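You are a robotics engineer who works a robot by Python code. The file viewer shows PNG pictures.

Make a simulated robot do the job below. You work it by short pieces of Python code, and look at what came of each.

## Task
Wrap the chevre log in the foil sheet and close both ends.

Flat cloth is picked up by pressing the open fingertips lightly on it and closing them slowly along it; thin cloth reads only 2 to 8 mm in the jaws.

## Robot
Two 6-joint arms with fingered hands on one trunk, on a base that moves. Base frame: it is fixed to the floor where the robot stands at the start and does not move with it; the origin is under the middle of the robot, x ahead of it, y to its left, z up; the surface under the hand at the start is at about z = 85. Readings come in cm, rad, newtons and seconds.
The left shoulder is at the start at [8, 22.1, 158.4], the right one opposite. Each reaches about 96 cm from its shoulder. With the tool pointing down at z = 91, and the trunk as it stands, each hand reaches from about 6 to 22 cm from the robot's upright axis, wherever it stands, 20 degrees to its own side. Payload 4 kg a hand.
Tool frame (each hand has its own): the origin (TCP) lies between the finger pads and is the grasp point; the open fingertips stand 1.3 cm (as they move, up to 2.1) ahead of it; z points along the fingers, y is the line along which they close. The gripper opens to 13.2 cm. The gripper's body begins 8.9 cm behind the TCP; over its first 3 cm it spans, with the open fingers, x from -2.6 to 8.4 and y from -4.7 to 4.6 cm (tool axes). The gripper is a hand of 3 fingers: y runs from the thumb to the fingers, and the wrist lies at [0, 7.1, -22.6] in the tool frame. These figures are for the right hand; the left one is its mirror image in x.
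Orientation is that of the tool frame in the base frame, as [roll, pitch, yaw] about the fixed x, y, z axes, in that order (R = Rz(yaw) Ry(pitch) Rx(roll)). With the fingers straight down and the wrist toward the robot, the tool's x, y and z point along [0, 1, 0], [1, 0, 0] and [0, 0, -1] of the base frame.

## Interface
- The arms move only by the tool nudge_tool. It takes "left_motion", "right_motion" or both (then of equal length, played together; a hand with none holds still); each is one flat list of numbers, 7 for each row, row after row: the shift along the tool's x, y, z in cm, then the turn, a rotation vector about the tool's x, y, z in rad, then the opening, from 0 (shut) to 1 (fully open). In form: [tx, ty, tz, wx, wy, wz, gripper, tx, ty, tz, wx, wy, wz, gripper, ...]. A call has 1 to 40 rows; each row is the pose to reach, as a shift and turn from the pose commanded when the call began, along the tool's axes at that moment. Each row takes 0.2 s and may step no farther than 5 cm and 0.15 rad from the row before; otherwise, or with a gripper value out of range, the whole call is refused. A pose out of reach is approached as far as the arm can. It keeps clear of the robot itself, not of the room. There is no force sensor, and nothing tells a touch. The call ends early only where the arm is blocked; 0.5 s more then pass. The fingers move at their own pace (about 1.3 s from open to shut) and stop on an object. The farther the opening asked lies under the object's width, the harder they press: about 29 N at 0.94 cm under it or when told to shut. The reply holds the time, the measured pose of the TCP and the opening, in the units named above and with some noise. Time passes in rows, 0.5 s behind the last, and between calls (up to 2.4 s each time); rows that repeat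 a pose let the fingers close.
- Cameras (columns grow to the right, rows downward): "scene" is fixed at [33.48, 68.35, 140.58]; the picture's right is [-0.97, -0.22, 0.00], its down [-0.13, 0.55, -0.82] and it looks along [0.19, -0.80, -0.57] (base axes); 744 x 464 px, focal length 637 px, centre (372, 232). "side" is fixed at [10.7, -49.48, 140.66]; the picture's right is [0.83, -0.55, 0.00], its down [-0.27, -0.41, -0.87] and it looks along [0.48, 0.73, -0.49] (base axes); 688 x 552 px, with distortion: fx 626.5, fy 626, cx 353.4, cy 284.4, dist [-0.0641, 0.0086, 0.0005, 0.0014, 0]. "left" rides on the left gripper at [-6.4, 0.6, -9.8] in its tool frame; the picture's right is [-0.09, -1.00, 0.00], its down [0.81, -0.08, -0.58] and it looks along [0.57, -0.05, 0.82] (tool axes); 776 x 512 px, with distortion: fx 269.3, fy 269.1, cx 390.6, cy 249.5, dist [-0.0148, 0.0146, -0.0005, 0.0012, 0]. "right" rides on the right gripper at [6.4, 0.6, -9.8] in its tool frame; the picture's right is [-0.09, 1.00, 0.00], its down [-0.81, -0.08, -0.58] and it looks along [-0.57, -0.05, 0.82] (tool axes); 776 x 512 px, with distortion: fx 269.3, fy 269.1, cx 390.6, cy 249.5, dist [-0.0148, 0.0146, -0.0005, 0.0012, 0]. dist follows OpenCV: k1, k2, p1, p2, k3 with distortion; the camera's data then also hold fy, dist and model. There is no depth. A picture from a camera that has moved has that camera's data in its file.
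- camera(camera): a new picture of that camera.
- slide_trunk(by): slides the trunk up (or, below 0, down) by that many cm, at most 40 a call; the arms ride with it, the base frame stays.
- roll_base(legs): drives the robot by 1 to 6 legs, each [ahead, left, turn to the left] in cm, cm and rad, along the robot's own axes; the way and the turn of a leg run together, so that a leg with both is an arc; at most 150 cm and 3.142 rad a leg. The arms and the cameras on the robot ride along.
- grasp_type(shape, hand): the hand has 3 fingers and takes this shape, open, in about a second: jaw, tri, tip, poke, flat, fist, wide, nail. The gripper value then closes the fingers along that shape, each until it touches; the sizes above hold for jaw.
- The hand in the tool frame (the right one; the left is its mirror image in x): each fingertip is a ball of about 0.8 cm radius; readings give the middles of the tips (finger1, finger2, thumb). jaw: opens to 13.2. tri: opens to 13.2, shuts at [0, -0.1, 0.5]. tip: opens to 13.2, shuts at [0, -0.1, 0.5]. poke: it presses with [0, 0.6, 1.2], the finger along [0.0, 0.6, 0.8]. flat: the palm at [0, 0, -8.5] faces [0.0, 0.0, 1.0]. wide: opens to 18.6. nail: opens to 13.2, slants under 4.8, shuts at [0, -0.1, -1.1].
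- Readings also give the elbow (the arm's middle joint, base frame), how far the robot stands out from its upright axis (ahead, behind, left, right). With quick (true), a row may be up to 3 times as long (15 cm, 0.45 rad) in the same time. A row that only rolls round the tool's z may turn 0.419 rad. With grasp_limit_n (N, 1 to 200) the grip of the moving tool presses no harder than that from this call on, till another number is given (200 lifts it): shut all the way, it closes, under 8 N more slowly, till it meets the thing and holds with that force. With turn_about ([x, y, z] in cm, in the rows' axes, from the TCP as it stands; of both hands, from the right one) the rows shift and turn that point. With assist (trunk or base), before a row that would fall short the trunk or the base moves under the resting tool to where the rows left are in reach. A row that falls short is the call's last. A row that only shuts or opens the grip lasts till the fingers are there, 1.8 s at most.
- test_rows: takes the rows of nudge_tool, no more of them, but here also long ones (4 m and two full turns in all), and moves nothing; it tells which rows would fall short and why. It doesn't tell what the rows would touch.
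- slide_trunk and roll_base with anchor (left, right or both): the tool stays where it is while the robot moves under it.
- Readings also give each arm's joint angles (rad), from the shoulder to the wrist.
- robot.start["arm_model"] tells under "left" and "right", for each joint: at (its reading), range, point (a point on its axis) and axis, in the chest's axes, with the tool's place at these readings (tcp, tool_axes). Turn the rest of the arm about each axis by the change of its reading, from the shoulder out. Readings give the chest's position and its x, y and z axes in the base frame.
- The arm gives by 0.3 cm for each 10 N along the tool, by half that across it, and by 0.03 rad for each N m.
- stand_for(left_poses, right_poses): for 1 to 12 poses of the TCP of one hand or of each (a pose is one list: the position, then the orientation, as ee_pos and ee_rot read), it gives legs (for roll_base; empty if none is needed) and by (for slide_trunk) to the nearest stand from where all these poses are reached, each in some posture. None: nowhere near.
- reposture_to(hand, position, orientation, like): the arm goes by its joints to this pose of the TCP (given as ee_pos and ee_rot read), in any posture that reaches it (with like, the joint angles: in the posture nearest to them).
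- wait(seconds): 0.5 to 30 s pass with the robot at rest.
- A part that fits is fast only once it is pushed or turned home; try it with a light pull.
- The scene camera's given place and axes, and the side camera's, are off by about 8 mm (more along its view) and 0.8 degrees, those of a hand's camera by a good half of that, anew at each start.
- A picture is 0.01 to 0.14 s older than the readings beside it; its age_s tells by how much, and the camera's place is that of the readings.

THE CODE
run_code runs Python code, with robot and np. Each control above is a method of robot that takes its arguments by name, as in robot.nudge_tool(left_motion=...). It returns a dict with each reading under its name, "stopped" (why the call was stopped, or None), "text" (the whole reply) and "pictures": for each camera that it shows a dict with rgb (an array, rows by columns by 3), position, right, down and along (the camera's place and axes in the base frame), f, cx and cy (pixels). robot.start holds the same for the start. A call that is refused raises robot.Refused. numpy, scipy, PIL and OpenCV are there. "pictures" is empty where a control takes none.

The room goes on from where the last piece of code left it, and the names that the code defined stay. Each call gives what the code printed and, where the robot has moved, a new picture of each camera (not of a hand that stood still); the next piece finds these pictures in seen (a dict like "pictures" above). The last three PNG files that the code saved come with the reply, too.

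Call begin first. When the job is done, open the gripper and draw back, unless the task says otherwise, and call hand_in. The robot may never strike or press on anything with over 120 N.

Request:
begin()

```text
The code runs in /workdir/runs/start0.
t: 0.0
left_ee_pos: [72.88, 22.04, 105.34]
left_ee_rot: [2.641, 0.001, 1.569]
left_finger_gap: 13.17
left_shape: jaw
left_fingertips: [[-1.22, 7.35, 0.53], [1.2, 7.41, 0.57], [-0.05, -7.51, 0.39]]
left_joint angles: [0.0, 0.639, 0.0, 0.991, 0.0, -1.826, 0.0]
left_elbow: [33.38, 21.8, 130.54]
right_ee_pos: [65.94, -17.55, 104.5]
right_ee_rot: [-3.141, 0.0, 1.57]
right_finger_gap: 13.17
right_shape: jaw
right_fingertips: [[1.24, 7.4, 0.52], [-1.15, 7.37, 0.59], [-0.02, -7.53, 0.41]]
right_joint angles: [-0.07, 0.937, 0.0, 0.391, 0.051, -2.023, 0.077]
right_elbow: [40.34, -19.99, 139.43]
trunk travel left (down, up): [-83.7, 0.3]
robot x, y, heading: [0.23, -0.37, -0.001]
stands out: [80.7, 29.0, 29.3, 29.7]
chest position: [0.53, 0.06, 158.38]
chest axes: [[1.0, 0.0, -0.0039], [0.0, 1.0, -0.0001], [0.0039, 0.0001, 1.0]]
at 0 s; pictures: scene, right, left, side
```

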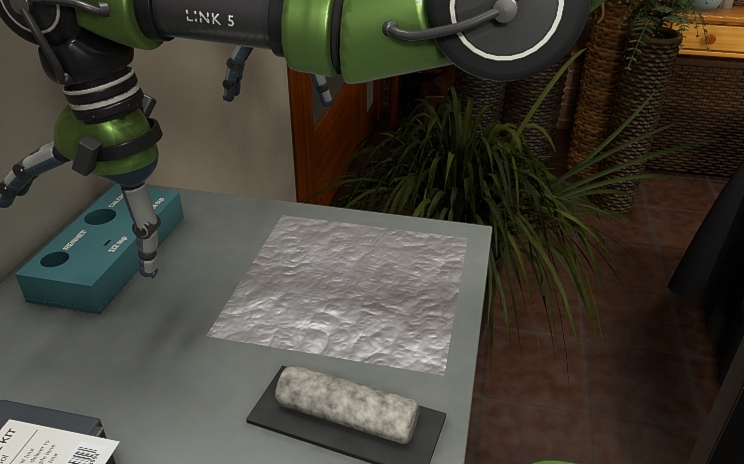

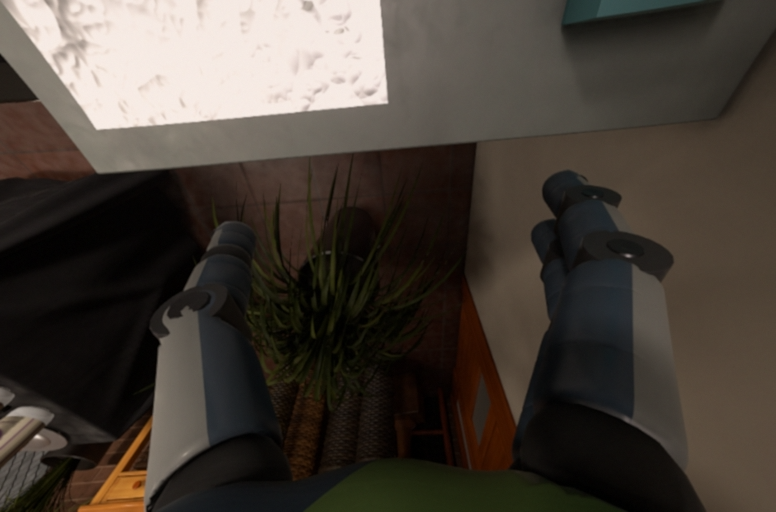

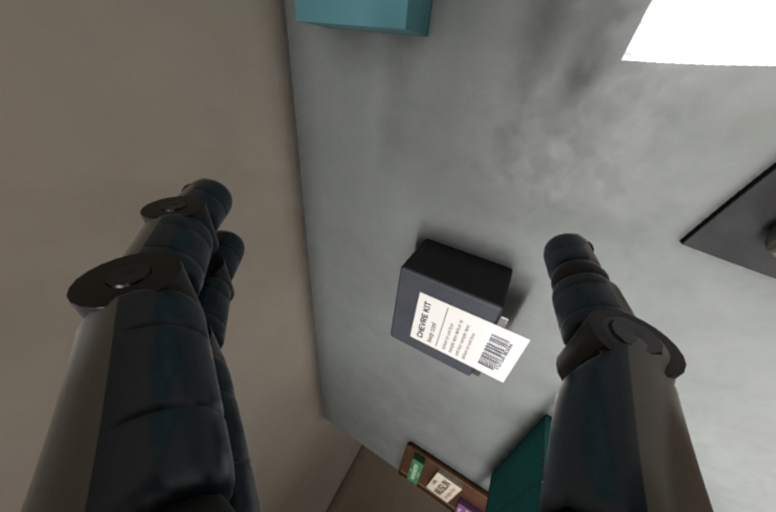

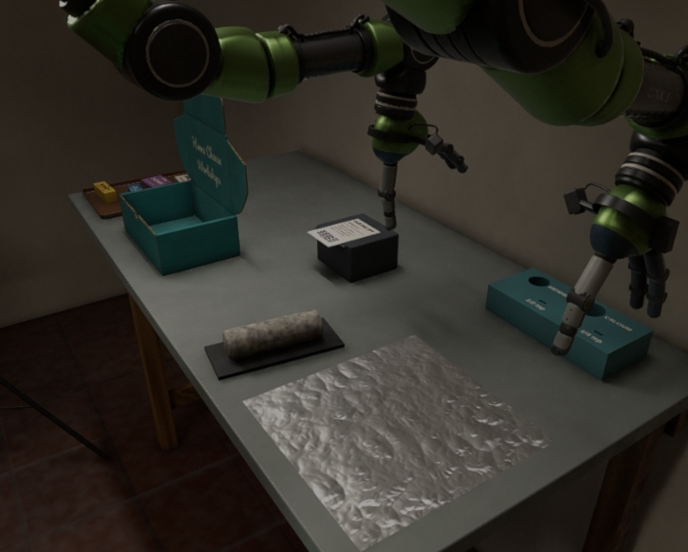

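```python
import numpy as np, cv2, pprint
from PIL import Image
st=robot.start
print(st.keys())
for k,v in st.items():
    if k not in('pictures','text'): print(k,v)
for c,p in st['pictures'].items():
    print(c,{k:(v if k!='rgb' else v.shape) for k,v in p.items()})
for c in ['scene','side']:
    im=Image.fromarray(st['pictures'][c]['rgb']); im=im.resize((im.width*2,im.height*2),Image.LANCZOS); im.save(c+'2.png')
```

```text
dict_keys(['stopped', 'text', 't', 'left_ee_pos', 'left_ee_rot', 'left_finger_gap', 'left_shape', 'left_fingertips', 'left_joint angles', 'left_elbow', 'right_ee_pos', 'right_ee_rot', 'right_finger_gap', 'right_shape', 'right_fingertips', 'right_joint angles', 'right_elbow', 'trunk travel left (down, up)', 'robot x, y, heading', 'stands out', 'chest position', 'chest axes', 'pictures', 'arm_model'])
stopped None
t 0.0
left_ee_pos [72.88, 22.04, 105.34]
left_ee_rot [2.641, 0.001, 1.569]
left_finger_gap 13.17
left_shape jaw
left_fingertips [[-1.22, 7.35, 0.53], [1.2, 7.41, 0.57], [-0.05, -7.51, 0.39]]
left_joint angles [0.0, 0.639, 0.0, 0.991, 0.0, -1.826, 0.0]
left_elbow [33.38, 21.8, 130.54]
right_ee_pos [65.94, -17.55, 104.5]
right_ee_rot [-3.141, 0.0, 1.57]
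right_finger_gap 13.17
right_shape jaw
right_fingertips [[1.24, 7.4, 0.52], [-1.15, 7.37, 0.59], [-0.02, -7.53, 0.41]]
right_joint angles [-0.07, 0.937, 0.0, 0.391, 0.051, -2.023, 0.077]
right_elbow [40.34, -19.99, 139.43]
trunk travel left (down, up) [-83.7, 0.3]
robot x, y, heading [0.23, -0.37, -0.001]
stands out [80.7, 29.0, 29.3, 29.7]
chest position [0.53, 0.06, 158.38]
chest axes [[1.0, 0.0, -0.0039], [0.0, 1.0, -0.0001], [0.0039, 0.0001, 1.0]]
arm_model {'left': {'at': [0.0, 0.63897, 0.0, 0.99082, 0.0, -1.82527, -0.00017], 'range': [[-1.8675, 1.8675], [-1.15192, 2.16421], [0.0, 0.0], [0.03491, 2.56563], [-2.86234, 2.86234], [-2.00713, 2.00713], [-3.00197, 3.00197]], 'point': [[7.35, 22.06, 10.41], [7.39, 22.06, 0.05], [14.13, 22.06, -8.96], [32.9, 22.06, -27.69], [44.06, 22.06, -30.79], [67.28, 22.06, -29.33], [65.94, 22.06, -36.2]], 'axis': [[-0.0039, -0.0001, 1.0], [0.0, -1.0, -0.0001], [0.0, 0.0, 0.0], [0.0, -1.0, -0.0001], [-0.998, 0.0001, -0.0629], [0.0, -1.0, -0.0002], [0.1904, -0.0002, 0.9817]], 'slides': [False, False, False, False, False, False, False], 'tcp': [72.04, 22.07, -52.49], 'tool_axes': [[0.0001, 1.0, 0.0002], [0.8744, -0.0002, 0.4852], [0.4852, 0.0001, -0.8744]]}, 'right': {'at': [-0.07069, 0.93777, 0.0, 0.39008, 0.05027, -2.02231, 0.0761], 'range': [[-1.8675, 1.8675], [-1.15192, 2.16421], [0.0, 0.0], [0.03491, 2.56563], [-2.86234, 2.86234], [-2.00713, 2.00713], [-3.00197, 3.00197]], 'point': [[7.35, -22.11, 10.4], [7.39, -22.1, 0.04], [16.46, -21.46, -6.58], [39.86, -19.81, -18.96], [49.57, -19.12, -25.23], [72.11, -17.53, -30.74], [67.64, -17.53, -36.13]], 'axis': [[0.0039, 0.0001, -1.0], [0.0706, -0.9975, 0.0001], [0.0, 0.0, 0.0], [0.0706, -0.9975, 0.0001], [0.9692, 0.0686, -0.2367], [0.0586, -0.9971, -0.0487], [-0.6382, 0.0, -0.7699]], 'slides':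 [False, False, False, False, False, False, False], 'tcp': [65.17, -17.53, -53.34], 'tool_axes': [[-0.0001, 1.0, 0.0001], [1.0, 0.0001, 0.006], [0.006, 0.0001, -1.0]]}}
scene {'position': array([ 33.48,  68.35, 140.58]), 'right': array([-0.9744, -0.2249,  0.    ]), 'down': array([-0.1278,  0.5538, -0.8228]), 'along': array([ 0.1851, -0.8017, -0.5683]), 'f': 637.4, 'cx': 372.0, 'cy': 232.0, 'age_s': 0.057, 'rgb': (464, 744, 3)}
right {'position': array([ 66.66, -11.02, 114.42]), 'right': array([ 0.9957, -0.0929, -0.0026]), 'down': array([-0.0746, -0.8156,  0.5738]), 'along': array([-0.0554, -0.5711, -0.819 ]), 'f': 269.3, 'cx': 390.6, 'cy': 249.5, 'fy': 269.1, 'dist': array([-0.0148,  0.0146, -0.0005,  0.0012,  0.    ]), 'model': 'radial', 'age_s': 0.043, 'rgb': (512, 776, 3)}
left {'position': array([ 68.8 ,  15.66, 114.21]), 'right': array([-0.8749, -0.0927, -0.4754]), 'down': array([-0.3411,  0.8147,  0.4689]), 'along': array([ 0.3439,  0.5723, -0.7444]), 'f': 269.3, 'cx': 390.6, 'cy': 249.5, 'fy': 269.1, 'dist': array([-0.0148,  0.0146, -0.0005,  0.0012,  0.    ]), 'model': 'radial', 'age_s': 0.052, 'rgb': (512, 776, 3)}
side {'position': array([ 10.7 , -49.48, 140.66]), 'right': array([ 0.8336, -0.5524,  0.    ]), 'down': array([-0.2707, -0.4084, -0.8717]), 'along': array([ 0.4815,  0.7266, -0.49  ]), 'f': 626.5, 'cx': 353.4, 'cy': 284.4, 'fy': 626.0, 'dist': array([-0.0641,  0.0086,  0.0005,  0.0014,  0.    ]), 'model': 'radial', 'age_s': 0.08, 'rgb': (552, 688, 3)}
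at 0 s; pictures: scene2.png, side2.png
```

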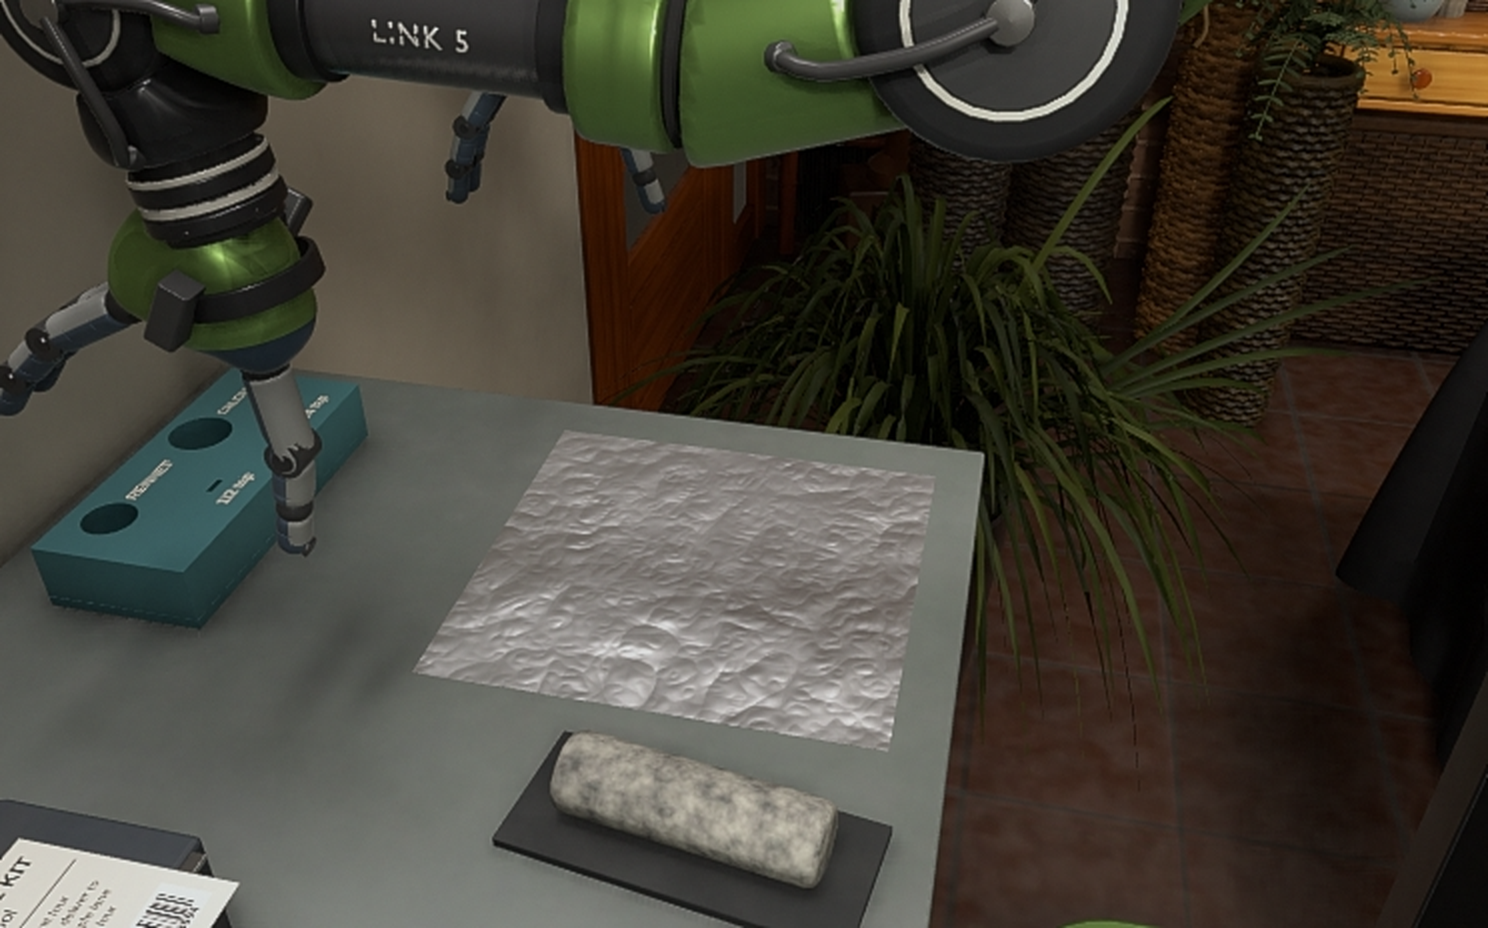

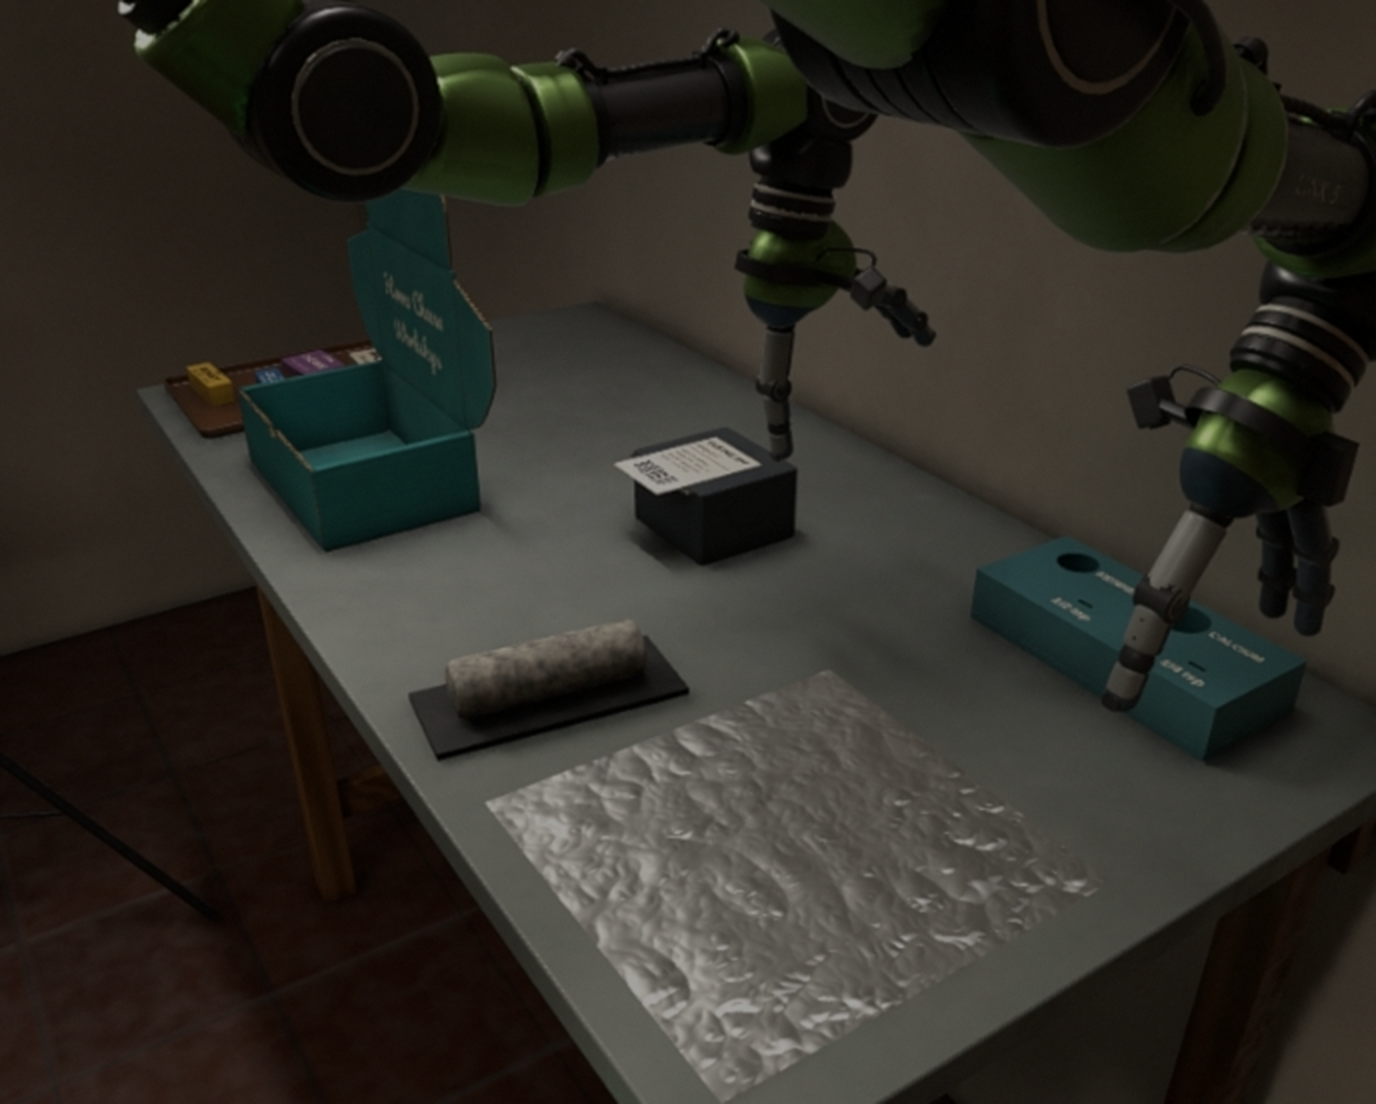

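```python
from scipy.spatial.transform import Rotation as Rot
np.set_printoptions(precision=2,suppress=True,linewidth=150)
def Kd(p):
    K=np.array([[p['f'],0,p['cx']],[0,p.get('fy',p['f']),p['cy']],[0,0,1.]])
    return K,np.array(p.get('dist',np.zeros(5)),float)
def ray(p,uv):
    K,d=Kd(p)
    x,y=cv2.undistortPoints(np.array([[uv]],float),K,d)[0,0]
    v=p['right']*x+p['down']*y+p['along']
    return np.array(p['position'],float),v/np.linalg.norm(v)
def onz(p,uv,z=85):
    o,v=ray(p,uv); return o+v*(z-o[2])/v[2]
def proj(p,X):
    K,d=Kd(p); X=np.atleast_2d(np.array(X,float))-p['position']
    C=np.stack([X@p['right'],X@p['down'],X@p['along']],1)
    return cv2.projectPoints(C,np.zeros(3),np.zeros(3),K,d)[0].reshape(-1,2)
def tri(*obs):
    A=np.zeros((3,3));b=np.zeros(3);rs=[]
    for p,uv in obs:
        o,v=ray(p,uv);M=np.eye(3)-np.outer(v,v);A+=M;b+=M@o;rs.append((o,M))
    X=np.linalg.solve(A,b)
    return X,[round(float(np.linalg.norm(M@(X-o))),2) for o,M in rs]
P=st['pictures'];S=P['scene'];D=P['side']
pairs={'foil far-right':((564/2,431/2),(1104/2,885/2)),'foil near-right':((935/2,476/2),(724/2,1100/2)),'foil near-left':((888/2,750/2),(486/2,803/2)),'foil far-left':((414/2,671/2),(829/2,670/2)),
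'slate far-right':((567/2,732/2),(688/2,687/2)),'slate near-right':((892/2,826/2),(438/2,753/2)),'slate far-left':((493/2,842/2),(646/2,636/2))}
for k,(a,b) in pairs.items():
    print(k,tri((S,a),(D,b)),onz(S,a),onz(D,b))
R_=P['right'];L_=P['left']
print('right cam',onz(R_,(387,103)),onz(R_,(97,129)),onz(R_,(100,173)),onz(R_,(718,119)))
print('left cam',onz(L_,(622,60)),onz(L_,(681,241),85.6))
print('table corner',onz(S,(983/2,452/2)),onz(S,(930/2,926/2)),onz(D,(138/2,393/2)),onz(D,(636/2,1100/2)))
print('log',tri((S,(560/2,765/2)),(D,(640/2,645/2))),tri((S,(828/2,845/2)),(D,(455/2,690/2))))
print('teal',onz(S,(203/2,627/2)),onz(S,(368/2,436/2)),onz(D,(1205/2,757/2)),onz(D,(972/2,615/2)))
print('black box',onz(D,(702/2,563/2)),onz(D,(795/2,533/2)),onz(D,(636/2,520/2)))
print('teal open box',onz(D,(328/2,548/2)),onz(D,(479/2,511/2)))
```

```text
foil far-right (array([ 66.77, -13.2 ,  83.08]), [0.86, 0.86]) [ 66.6  -11.34  85.  ] [ 63.77 -14.63  85.  ]
foil near-right (array([ 36.48, -13.46,  83.48]), [0.79, 0.79]) [ 37.14 -11.75  85.  ] [ 34.97 -14.44  85.  ]
foil near-left (array([36.18, 15.63, 83.78]), [0.82, 0.82]) [36.9  16.46 85.  ] [34.79 14.18 85.  ]
foil far-left (array([66.51, 15.84, 83.72]), [0.63, 0.63]) [66.47 16.6  85.  ] [64.42 14.04 85.  ]
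slate far-right (array([55.04, 19.19, 84.44]), [0.64, 0.64]) [55.49 19.31 85.  ] [53.82 18.24 85.  ]
slate near-right (array([35.23, 21.76, 84.56]), [0.77, 0.77]) [35.95 21.88 85.  ] [34.24 21.16 85.  ]
slate far-left (array([56.27, 27.6 , 84.33]), [0.65, 0.65]) [56.68 27.76 85.  ] [54.92 26.37 85.  ]
right cam [ 65.92 -14.26  85.  ] [ 36.35 -13.97  85.  ] [ 33.35 -18.23  85.  ] [ 98.01 -18.92  85.  ]
left cam [65.57 14.15 85.  ] [55.64 25.76 85.6 ]
table corner [ 33.84 -15.84  85.  ] [33.26 27.69 85.  ] [ 31.31 108.88  85.  ] [ 31.15 -11.92  85.  ]
log (array([53.53, 23.63, 86.64]), [0.81, 0.81]) (array([38.32, 25.53, 86.74]), [0.64, 0.64])
teal [81.53 15.91 85.  ] [81.49 -7.16 85.  ] [80.02 -9.87 85.  ] [79.8  13.87 85.  ]
black box [65.63 34.2  85.  ] [76.28 34.22 85.  ] [65.01 44.97 85.  ]
teal open box [37.89 56.09 85.  ] [53.04 55.28 85.  ]
at 0 s; pictures: none, as the robot has not moved
```

```python
from scipy.optimize import least_squares
from scipy.spatial.transform import Slerp
A=np.array
def rpy2R(r): return Rot.from_euler('xyz',r).as_matrix()
def R2rpy(R): return Rot.from_matrix(R).as_euler('xyz')
def unit(v): v=A(v,float); return v/np.linalg.norm(v)
def Rt(z,y):
    z=unit(z);y=A(y,float);y=unit(y-z*(y@z));return np.stack([np.cross(y,z),y,z],1)
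def rotv(ax,deg): return Rot.from_rotvec(unit(ax)*np.radians(deg)).as_matrix()
last=st
def meas(h,r=None):
    r=r or last; return A(r[h+'_ee_pos'],float),rpy2R(r[h+'_ee_rot'])
cmd={h:[*meas(h),1.0] for h in('left','right')}
def sync(h):
    p,R=meas(h);cmd[h][0]=p;cmd[h][1]=R
AM=st['arm_model']
def fk(h,q,chest=None):
    m=AM[h];R=np.eye(3);t=np.zeros(3);pts=[]
    for i in range(7):
        ax=A(m['axis'][i]);pt=A(m['point'][i]);pts.append(R@pt+t)
        if np.linalg.norm(ax)<.5: continue
        Ri=Rot.from_rotvec(unit(ax)*(q[i]-m['at'][i])).as_matrix()
        t=R@(pt-Ri@pt)+t;R=R@Ri
    c=A(last['chest position']) if chest is None else A(chest);C=A(last['chest axes']).T
    return C@(R@A(m['tcp'])+t)+c,C@R@A(m['tool_axes']).T,[C@p+c for p in pts]
def ik(h,p,R,q0=None,chest=None):
    m=AM[h];idx=[0,1,3,4,5,6];q=A(last[h+'_joint angles'] if q0 is None else q0,float)
    lo=A(m['range'])[idx,0];hi=A(m['range'])[idx,1]
    def f(x):
        qq=q.copy();qq[idx]=x;pp,RR,_=fk(h,qq,chest)
        return np.r_[pp-p,20*Rot.from_matrix(RR@R.T).as_rotvec()]
    s=least_squares(f,np.clip(q[idx],lo+1e-3,hi-1e-3),bounds=(lo,hi));q[idx]=s.x
    return q,round(float(np.linalg.norm(s.fun)),2)
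def seg(a,b,step=2.5,ang=0.12,n=None):
    p0,R0,g0=a;p1,R1,g1=b;p0=A(p0,float);p1=A(p1,float)
    w=Rot.from_matrix(R0.T@R1).as_rotvec()
    n=n or max(1,int(np.ceil(max(np.linalg.norm(p1-p0)/step,np.linalg.norm(w)/ang))))
    return [(p0+(p1-p0)*k/n,R0@Rot.from_rotvec(w*k/n).as_matrix(),g0+(g1-g0)*k/n) for k in range(1,n+1)]
def path(h,wps,step=2.5,ang=0.12):
    cur=tuple(cmd[h]);out=[]
    for w in wps:
        w=list(w)+[None]*(4-len(w))
        nx=(cur[0] if w[0] is None else A(w[0],float),cur[1] if w[1] is None else w[1],cur[2] if w[2] is None else w[2])
        out+=seg(cur,nx,step,ang,w[3]);cur=nx
    return out
def rows(h,poses):
    p0,R0,_=cmd[h];o=[]
    for p,R,g in poses: o+=list(R0.T@(p-p0))+list(Rot.from_matrix(R0.T@R).as_rotvec())+[float(np.clip(g,0,1))]
    return [float(x) for x in o]
def report(hs=('left','right')):
    for h in hs:
        p,R=meas(h)
        print(h,'pos',p,'err',p-cmd[h][0],'rot err',np.round(Rot.from_matrix(R@cmd[h][1].T).as_rotvec(),3).tolist(),'gap',last[h+'_finger_gap'],'q',last[h+'_joint angles'])
def play(left=None,right=None,quiet=False,**kw):
    global last
    d={h:list(v) for h,v in(('left',left),('right',right)) if v}
    n=max(len(v) for v in d.values())
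    for v in d.values(): v+=[v[-1]]*(n-len(v))
    for i in range(0,n,40):
        last=robot.nudge_tool(**{h+'_motion':rows(h,v[i:i+40]) for h,v in d.items()},**kw)
        for h,v in d.items(): cmd[h]=list(v[i:i+40][-1])
        bad=last['stopped'] or 'short' in last['text']
        if bad:
            print('STOP',last['stopped'],last['text']);report(d)
            for h in d: sync(h)
            raise RuntimeError('stopped')
    if not quiet: report(d)
    return last
def go(h,*wps,step=2.5,ang=0.12,**kw): return play(**{h:path(h,wps,step,ang)},**kw)
def tips(h):
    p,R=meas(h);return A(last[h+'_fingertips'])@R.T+p
def checkpath(h,poses,every=3):
    q=A(last[h+'_joint angles'])
    for i,(p,R,g) in enumerate(poses):
        q,e=ik(h,p,R,q)
        if i%every==0 or e>.1 or i==len(poses)-1: print(i,p,q,e)
DOWN=(0,0,-1)
RL=Rt(DOWN,(0,1,0));RR=Rt(DOWN,(0,-1,0))
for h in('left','right'): print(fk(h,st[h+'_joint angles'])[0],st[h+'_ee_pos'])
for dz in(0,-10,-20):
    ch=A(st['chest position'])+[0,0,dz]
    print('trunk',dz)
    for p in[(46,24,87),(51,0,86),(51,12,86),(38,0,86),(63,0,86)]:
        print(' L',p,*ik('left',A(p),RL,[0,.6,0,.9,-.7,-1.4,-1],ch), ' R',*ik('right',A(p)*[1,-1,1],RR,[0,.6,0,.9,.7,-1.4,1],ch))
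```

```text
[ 72.35  22.13 105.61] [72.88, 22.04, 105.34]
[ 65.47 -17.51 104.77] [65.94, -17.55, 104.5]
trunk 0
 L (46, 24, 87) [ 0.23  0.08  0.    1.25  0.68 -1.53  1.24] 0.0  R [ 0.23  0.08  0.    1.25  0.68 -1.53  1.24] 0.0
 L (51, 0, 86) [-0.34  0.3   0.    0.92  0.75 -1.09  1.59] 0.0  R [-0.33  0.3   0.    0.93  0.75 -1.1   1.59] 0.0
 L (51, 12, 86) [-0.07  0.22  0.    1.04  0.73 -1.29  1.42] 0.0  R [-0.07  0.22  0.    1.04  0.73 -1.29  1.42] 0.0
 L (38, 0, 86) [-0.46 -0.06  0.    1.38  0.71 -1.08  1.77] 0.0  R [-0.46 -0.06  0.    1.38  0.71 -1.08  1.77] 0.0
 L (63, 0, 86) [-0.28  0.73  0.    0.21  0.9  -0.86  1.26] 2.86  R [-0.28  0.73  0.    0.21  0.9  -0.86  1.26] 2.85
trunk -10
 L (46, 24, 87) [ 0.23  0.03  0.    1.61  0.69 -1.77  1.44] 0.0  R [ 0.23  0.03  0.    1.61  0.69 -1.77  1.44] 0.0
 L (51, 0, 86) [-0.34  0.21  0.    1.36  0.67 -1.35  1.83] 0.0  R [-0.33  0.21  0.    1.36  0.67 -1.36  1.83] 0.0
 L (51, 12, 86) [-0.07  0.14  0.    1.45  0.7  -1.54  1.64] 0.0  R [-0.07  0.14  0.    1.45  0.7  -1.54  1.63] 0.0
 L (38, 0, 86) [-0.46 -0.12  0.    1.74  0.64 -1.32  1.97] 0.0  R [-0.46 -0.12  0.    1.74  0.64 -1.32  1.96] 0.0
 L (63, 0, 86) [-0.27  0.61  0.    0.74  0.72 -1.23  1.63] 0.0  R [-0.27  0.61  0.    0.74  0.72 -1.23  1.63] 0.0
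trunk -20
 L (46, 24, 87) [ 0.23  0.05  0.    1.88  0.75 -1.99  1.64] 0.0  R [ 0.23  0.05  0.    1.88  0.75 -1.99  1.64] 0.0
 L (51, 0, 86) [-0.34  0.22  0.    1.64  0.65 -1.58  2.01] 0.0  R [-0.33  0.22  0.    1.64  0.65 -1.58  2.01] 0.0
 L (51, 12, 86) [-0.07  0.15  0.    1.72  0.71 -1.76  1.82] 0.0  R [-0.07  0.15  0.    1.72  0.71 -1.76  1.82] 0.0
 L (38, 0, 86) [-0.46 -0.1   0.    2.01  0.61 -1.56  2.14] 0.0  R [-0.46 -0.1   0.    2.01  0.61 -1.56  2.14] 0.0
 L (63, 0, 86) [-0.27  0.55  0.    1.14  0.67 -1.49  1.85] 0.0  R [-0.27  0.54  0.    1.14  0.67 -1.49  1.85] 0.0
at 0 s; pictures: none, as the robot has not moved
```

```python
pl=path('left',[((47,24.5,105),RL,1)],step=2.5,ang=0.1)
pr=path('right',[((52,-8,107),RR,1)],step=2.5,ang=0.1)
checkpath('left',pl,5);checkpath('right',pr,5)
r=play(left=pl,right=pr)
print(r['text'])
```

```text
0 [ 71.36  22.18 105.32] [ 0.    0.62  0.    1.01  0.04 -1.85  0.09] 0.0
5 [ 63.75  22.91 105.22] [ 0.04  0.45  0.    1.3   0.28 -2.01  0.58] 0.24
6 [ 62.22  23.05 105.2 ] [ 0.05  0.41  0.    1.35  0.33 -2.01  0.68] 0.57
7 [ 60.7   23.2  105.18] [ 0.06  0.37  0.    1.41  0.38 -2.01  0.78] 0.77
8 [ 59.18  23.34 105.16] [ 0.08  0.34  0.    1.46  0.43 -2.01  0.88] 0.86
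9 [ 57.66  23.49 105.14] [ 0.09  0.3   0.    1.5   0.48 -2.01  0.98] 0.85
10 [ 56.13  23.63 105.12] [ 0.11  0.27  0.    1.55  0.52 -2.01  1.08] 0.75
11 [ 54.61  23.78 105.1 ] [ 0.13  0.24  0.    1.59  0.57 -2.01  1.17] 0.57
12 [ 53.09  23.92 105.08] [ 0.15  0.21  0.    1.63  0.61 -2.01  1.26] 0.31
15 [ 48.52  24.36 105.02] [ 0.21  0.11  0.    1.76  0.71 -1.97  1.51] 0.0
16 [ 47.   24.5 105. ] [ 0.24  0.07  0.    1.8   0.74 -1.95  1.59] 0.0
0 [ 65.07 -16.95 104.66] [-0.07  0.95  0.    0.36  0.12 -2.01  0.18] 0.25
1 [ 64.2  -16.36 104.81] [-0.07  0.95  0.    0.36  0.19 -2.01  0.28] 0.89
2 [ 63.33 -15.76 104.97] [-0.07  0.94  0.    0.36  0.25 -2.01  0.39] 1.54
3 [ 62.45 -15.16 105.12] [-0.07  0.92  0.    0.39  0.32 -2.01  0.5 ] 2.2
4 [ 61.58 -14.57 105.28] [-0.07  0.89  0.    0.45  0.39 -2.01  0.62] 2.85
5 [ 60.71 -13.97 105.44] [-0.08  0.79  0.    0.62  0.46 -2.01  0.77] 3.4
6 [ 59.84 -13.37 105.59] [-0.08  0.56  0.    1.06  0.55 -2.01  0.97] 3.16
7 [ 58.97 -12.78 105.75] [-0.08  0.49  0.    1.19  0.6  -2.01  1.09] 2.49
8 [ 58.1  -12.18 105.91] [-0.09  0.45  0.    1.27  0.64 -2.01  1.2 ] 1.64
9 [ 57.23 -11.58 106.06] [-0.09  0.42  0.    1.33  0.68 -2.01  1.3 ] 0.67
10 [ 56.36 -10.98 106.22] [-0.09  0.39  0.    1.4   0.71 -1.99  1.4 ] 0.0
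15 [ 52.  -8. 107.] [-0.16  0.2   0.    1.7   0.7  -1.72  1.9 ] 0.0
STOP None t: 1.6
left_ee_pos: [71.11, 22.28, 105.41]
left_ee_rot: [2.672, 0.02, 1.664]
left_finger_gap: 13.17
left_shape: jaw
left_fingertips: [[-1.22, 7.35, 0.53], [1.2, 7.41, 0.57], [-0.05, -7.51, 0.39]]
left_joint angles: [0.003, 0.597, 0.0, 1.068, 0.042, -1.887, 0.096]
left_elbow: [32.45, 22.39, 129.73]
right_ee_pos: [65.93, -17.44, 104.44]
right_ee_rot: [-3.138, 0.0, 1.544]
right_finger_gap: 13.17
right_shape: jaw
right_fingertips: [[1.24, 7.4, 0.52], [-1.15, 7.37, 0.59], [-0.02, -7.53, 0.41]]
right_joint angles: [-0.07, 0.941, 0.0, 0.382, 0.068, -2.019, 0.103]
right_elbow: [40.24, -19.6, 139.56]
right hand out of reach, approached as far as the arm can: row 1 (row 1: joint 5 at its end (1 is at the shoulder); short by 0.9 cm and 0.07 rad)
left joints allow a turn about the tool's z of: [3.142, -2.967]
right joints allow a turn about the tool's z of: [2.793, -3.142]
trunk travel left (down, up): [-83.7, 0.3]
robot x, y, heading: [0.23, -0.37, -0.001]
stands out: [79.2, 29.0, 29.3, 29.7]
chest position: [0.51, 0.07, 158.38]
chest axes: [[1.0, 0.0, -0.0038], [0.0, 1.0, -0.0002], [0.0038, 0.0002, 1.0]]
left pos [ 71.11  22.28 105.41] err [24.11 -2.22  0.41] rot err [0.366, -0.362, -1.443] gap 13.17 q [0.003, 0.597, 0.0, 1.068, 0.042, -1.887, 0.096]
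right pos [ 65.93 -17.44 104.44] err [13.93 -9.44 -2.56] rot err [0.003, 0.003, 1.544] gap 13.17 q [-0.07, 0.941, 0.0, 0.382, 0.068, -2.019, 0.103]
Traceback (most recent call last):
  File "code4", line 5, in <module>
    r=play(left=pl,right=pr)
  File "code3", line 67, in play
    raise RuntimeError('stopped')
RuntimeError: stopped
at 2 s; pictures: scene, left, side
```

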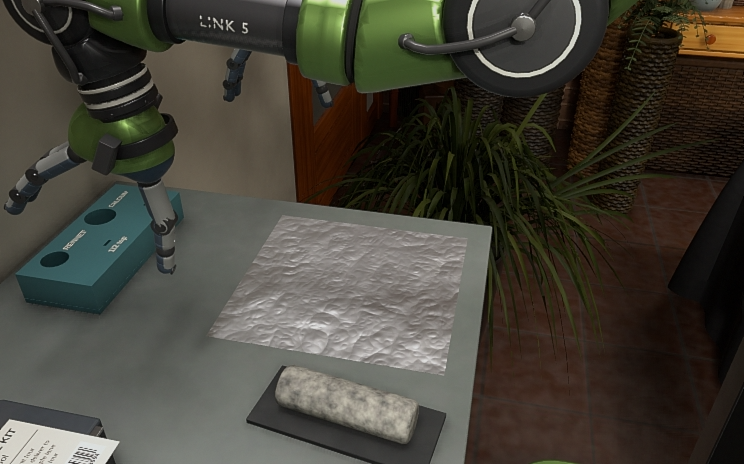

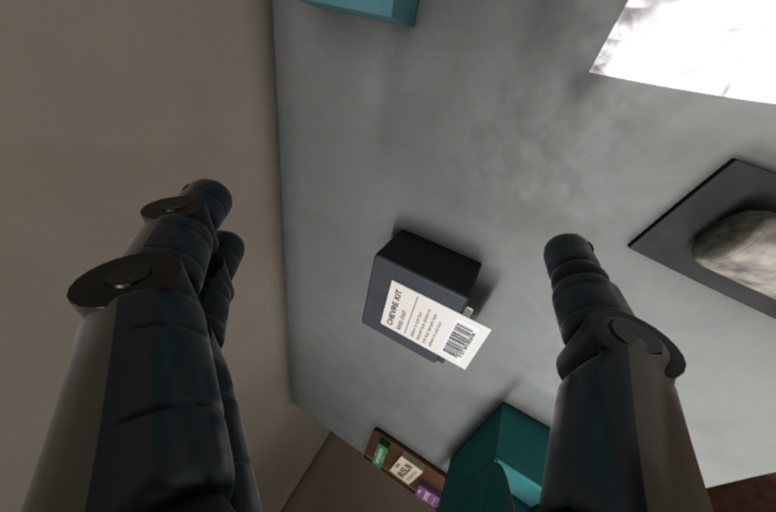

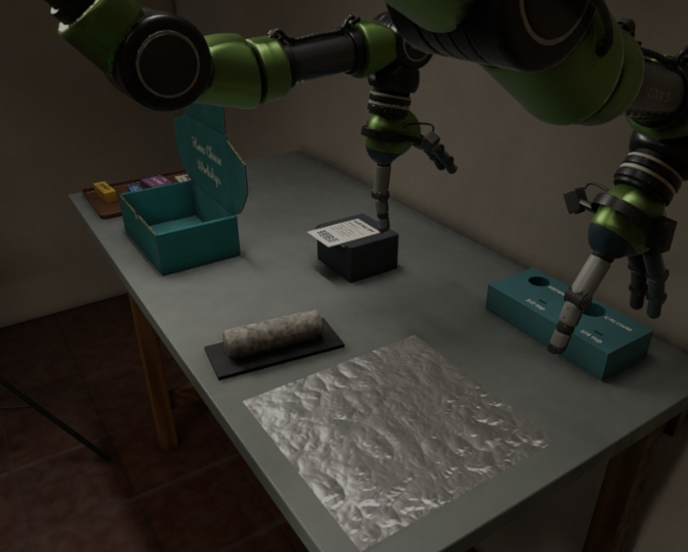

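```python
def jpath(h,p,R,g=None,q0=None,step=2.5,ang=0.11,bulge=None):
    qa=A(last[h+'_joint angles'],float);pa,Ra,_=fk(h,qa)
    dp=cmd[h][0]-pa;dR=Rot.from_matrix(cmd[h][1]@Ra.T).as_rotvec()
    qb,e=ik(h,A(p,float)-dp,R,q0);assert e<.1,(qb,e)
    g0=cmd[h][2];g=g0 if g is None else g
    for n in range(2,200):
        out=[]
        for k in range(n+1):
            s=k/n;q=qa+(qb-qa)*s
            if bulge is not None: q=q+A(bulge)*np.sin(np.pi*s)
            pp,RR_,_=fk(h,q);out.append((pp+dp,Rot.from_rotvec(dR*(1-s)).as_matrix()@Rot.from_matrix(RR_).as_matrix(),g0+(g-g0)*s))
        if all(np.linalg.norm(a[0]-b[0])<step and Rot.from_matrix(a[1].T@b[1]).magnitude()<ang for a,b in zip(out,out[1:])): break
    out[-1]=(A(p,float),R,g)
    return out[1:]
pl=jpath('left',(47,24.5,105),RL,bulge=[0,0,0,0,0,.08,0]);pr=jpath('right',(52,-8,107),RR,bulge=[0,0,0,0,0,.08,0])
print(A([p[0] for p in pl]));print(A([p[0] for p in pr]))
n=max(len(pl),len(pr));pl+=[pl[-1]]*(n-len(pl));pr+=[pr[-1]]*(n-len(pr))
t=robot.test_rows(left_motion=rows('left',pl),right_motion=rows('right',pr));print(t['text'])
```

```text
[[ 70.58  23.01 105.15]
 [ 69.91  23.7  104.91]
 [ 69.11  24.35 104.69]
 [ 68.16  24.95 104.49]
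 [ 67.07  25.46 104.3 ]
 [ 65.82  25.89 104.13]
 [ 64.43  26.23 103.97]
 [ 62.9   26.45 103.84]
 [ 61.24  26.57 103.75]
 [ 59.46  26.57 103.7 ]
 [ 57.56  26.46 103.71]
 [ 55.58  26.25 103.79]
 [ 53.51  25.94 103.95]
 [ 51.38  25.53 104.2 ]
 [ 49.2   25.05 104.55]
 [ 47.    24.5  105.  ]]
[[ 66.75 -17.16 103.77]
 [ 67.41 -16.87 103.24]
 [ 67.88 -16.56 102.84]
 [ 68.16 -16.24 102.56]
 [ 68.23 -15.89 102.38]
 [ 68.09 -15.52 102.29]
 [ 67.73 -15.11 102.29]
 [ 67.17 -14.67 102.36]
 [ 66.4  -14.18 102.49]
 [ 65.44 -13.65 102.69]
 [ 64.29 -13.07 102.95]
 [ 62.96 -12.45 103.28]
 [ 61.47 -11.79 103.69]
 [ 59.82 -11.08 104.17]
 [ 58.04 -10.35 104.73]
 [ 56.13  -9.59 105.39]
 [ 54.11  -8.8  106.14]
 [ 52.    -8.   107.  ]]
every row is in reach
left fingertips at the last pose, as now bent (base frame): [[48.3, 31.9, 104.3], [45.9, 31.9, 104.3], [47.1, 17.0, 104.5]]
right fingertips at the last pose, as now bent (base frame): [[52.8, -15.3, 106.8], [50.4, -15.3, 106.8], [51.5, -0.4, 106.9]]
at 2 s; pictures: scene, side
```

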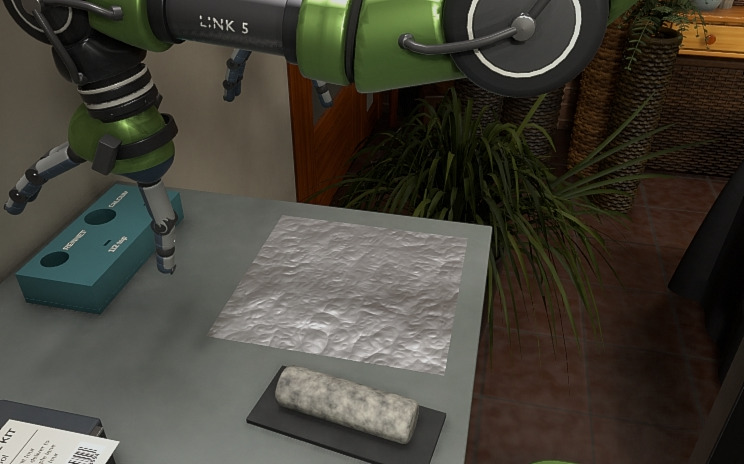

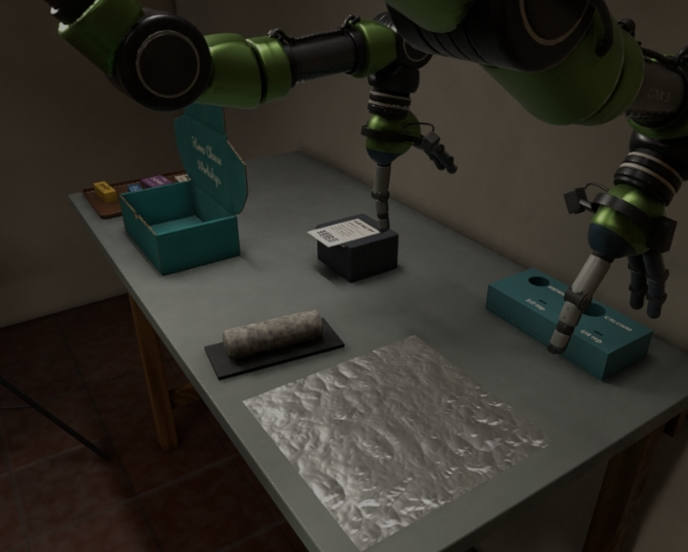

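```python
r=play(left=pl,right=pr)
print(r['text'])
sync('left');sync('right')
```

```text
left pos [ 47.    24.46 105.01] err [ 0.   -0.04  0.01] rot err [-0.003, -0.005, -0.002] gap 13.17 q [0.241, 0.058, 0.0, 1.813, 0.738, -1.95, 1.581]
right pos [ 51.51  -8.03 107.13] err [-0.49 -0.03  0.13] rot err [-0.005, -0.001, 0.005] gap 13.17 q [-0.162, 0.176, 0.0, 1.733, 0.693, -1.73, 1.906]
t: 6.3
left_ee_pos: [47.0, 24.46, 105.01]
left_ee_rot: [-3.139, 0.005, 3.14]
left_finger_gap: 13.17
left_shape: jaw
left_fingertips: [[-1.22, 7.35, 0.53], [1.2, 7.41, 0.57], [-0.05, -7.51, 0.39]]
left_joint angles: [0.241, 0.058, 0.0, 1.813, 0.738, -1.95, 1.581]
left_elbow: [14.05, 23.57, 121.19]
right_ee_pos: [51.51, -8.03, 107.13]
right_ee_rot: [3.137, -0.001, 0.005]
right_finger_gap: 13.17
right_shape: jaw
right_fingertips: [[1.24, 7.4, 0.52], [-1.15, 7.37, 0.59], [-0.02, -7.53, 0.41]]
right_joint angles: [-0.162, 0.176, 0.0, 1.733, 0.693, -1.73, 1.906]
right_elbow: [18.31, -20.34, 122.37]
left joints allow a turn about the tool's z of: [0.0, -1.396]
right joints allow a turn about the tool's z of: [1.047, -0.349]
trunk travel left (down, up): [-83.7, 0.3]
robot x, y, heading: [0.23, -0.37, -0.001]
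stands out: [60.4, 29.0, 37.4, 30.3]
chest position: [0.32, -0.02, 158.3]
chest axes: [[1.0, 0.0, -0.0021], [0.0, 1.0, -0.0004], [0.0021, 0.0004, 1.0]]
at 6 s; pictures: scene, right, left, side
```

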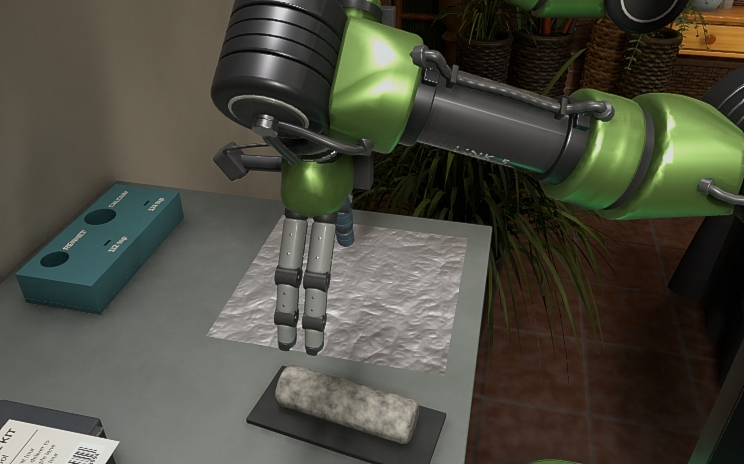

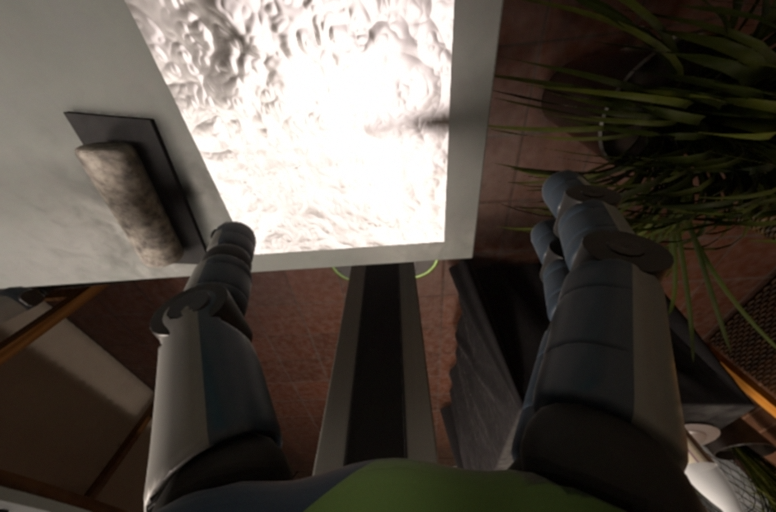

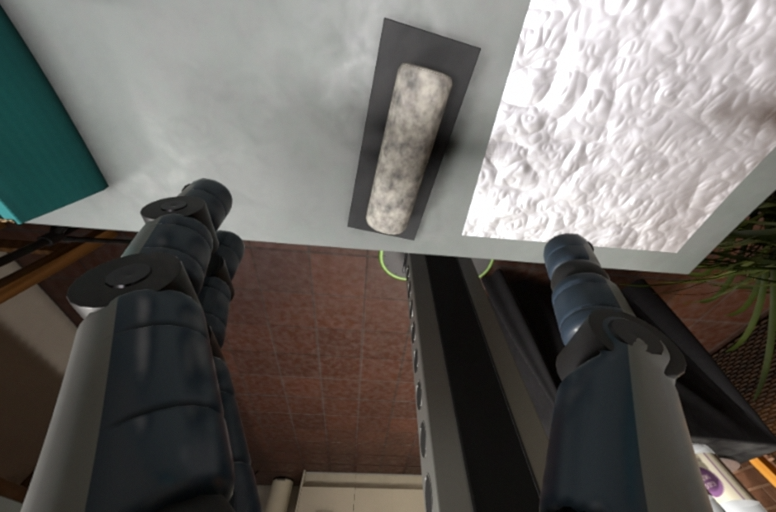

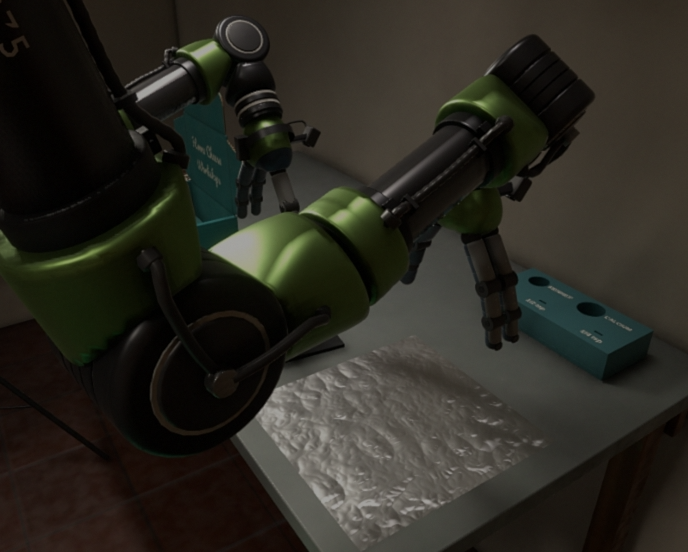

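```python
from PIL import ImageDraw
def crop(p,box,s,name,gain=1.0,gamma=1.0,marks=None,grid=20):
    a=np.clip(255*(p['rgb']/255.*gain)**gamma,0,255).astype(np.uint8)
    x0,y0,x1,y1=box
    im=Image.fromarray(a).crop(box).resize((int((x1-x0)*s),int((y1-y0)*s)),Image.BICUBIC);d=ImageDraw.Draw(im)
    if grid:
        for x in range((x0//grid+1)*grid,x1,grid): d.line([((x-x0+.5)*s,0),((x-x0+.5)*s,8)],fill='yellow');d.text(((x-x0+.5)*s+2,8),str(x),fill='yellow')
        for y in range((y0//grid+1)*grid,y1,grid): d.line([(0,(y-y0+.5)*s),(8,(y-y0+.5)*s)],fill='yellow');d.text((10,(y-y0+.5)*s-5),str(y),fill='yellow')
    if marks is not None:
        for u,v in proj(p,marks):
            u=(u-x0+.5)*s;v=(v-y0+.5)*s;d.ellipse([u-3,v-3,u+3,v+3],outline='red')
    im.save(name+'.png');return im
P1=dict(seen)
crop(P1['left'],(320,0,720,290),3.5,'a')
crop(P1['right'],(40,80,500,290),3,'b')
crop(P1['scene'],(190,190,510,464),4,'c',marks=tips('left'))
```

```text
at 6 s; pictures: a.png, b.png, c.png
```

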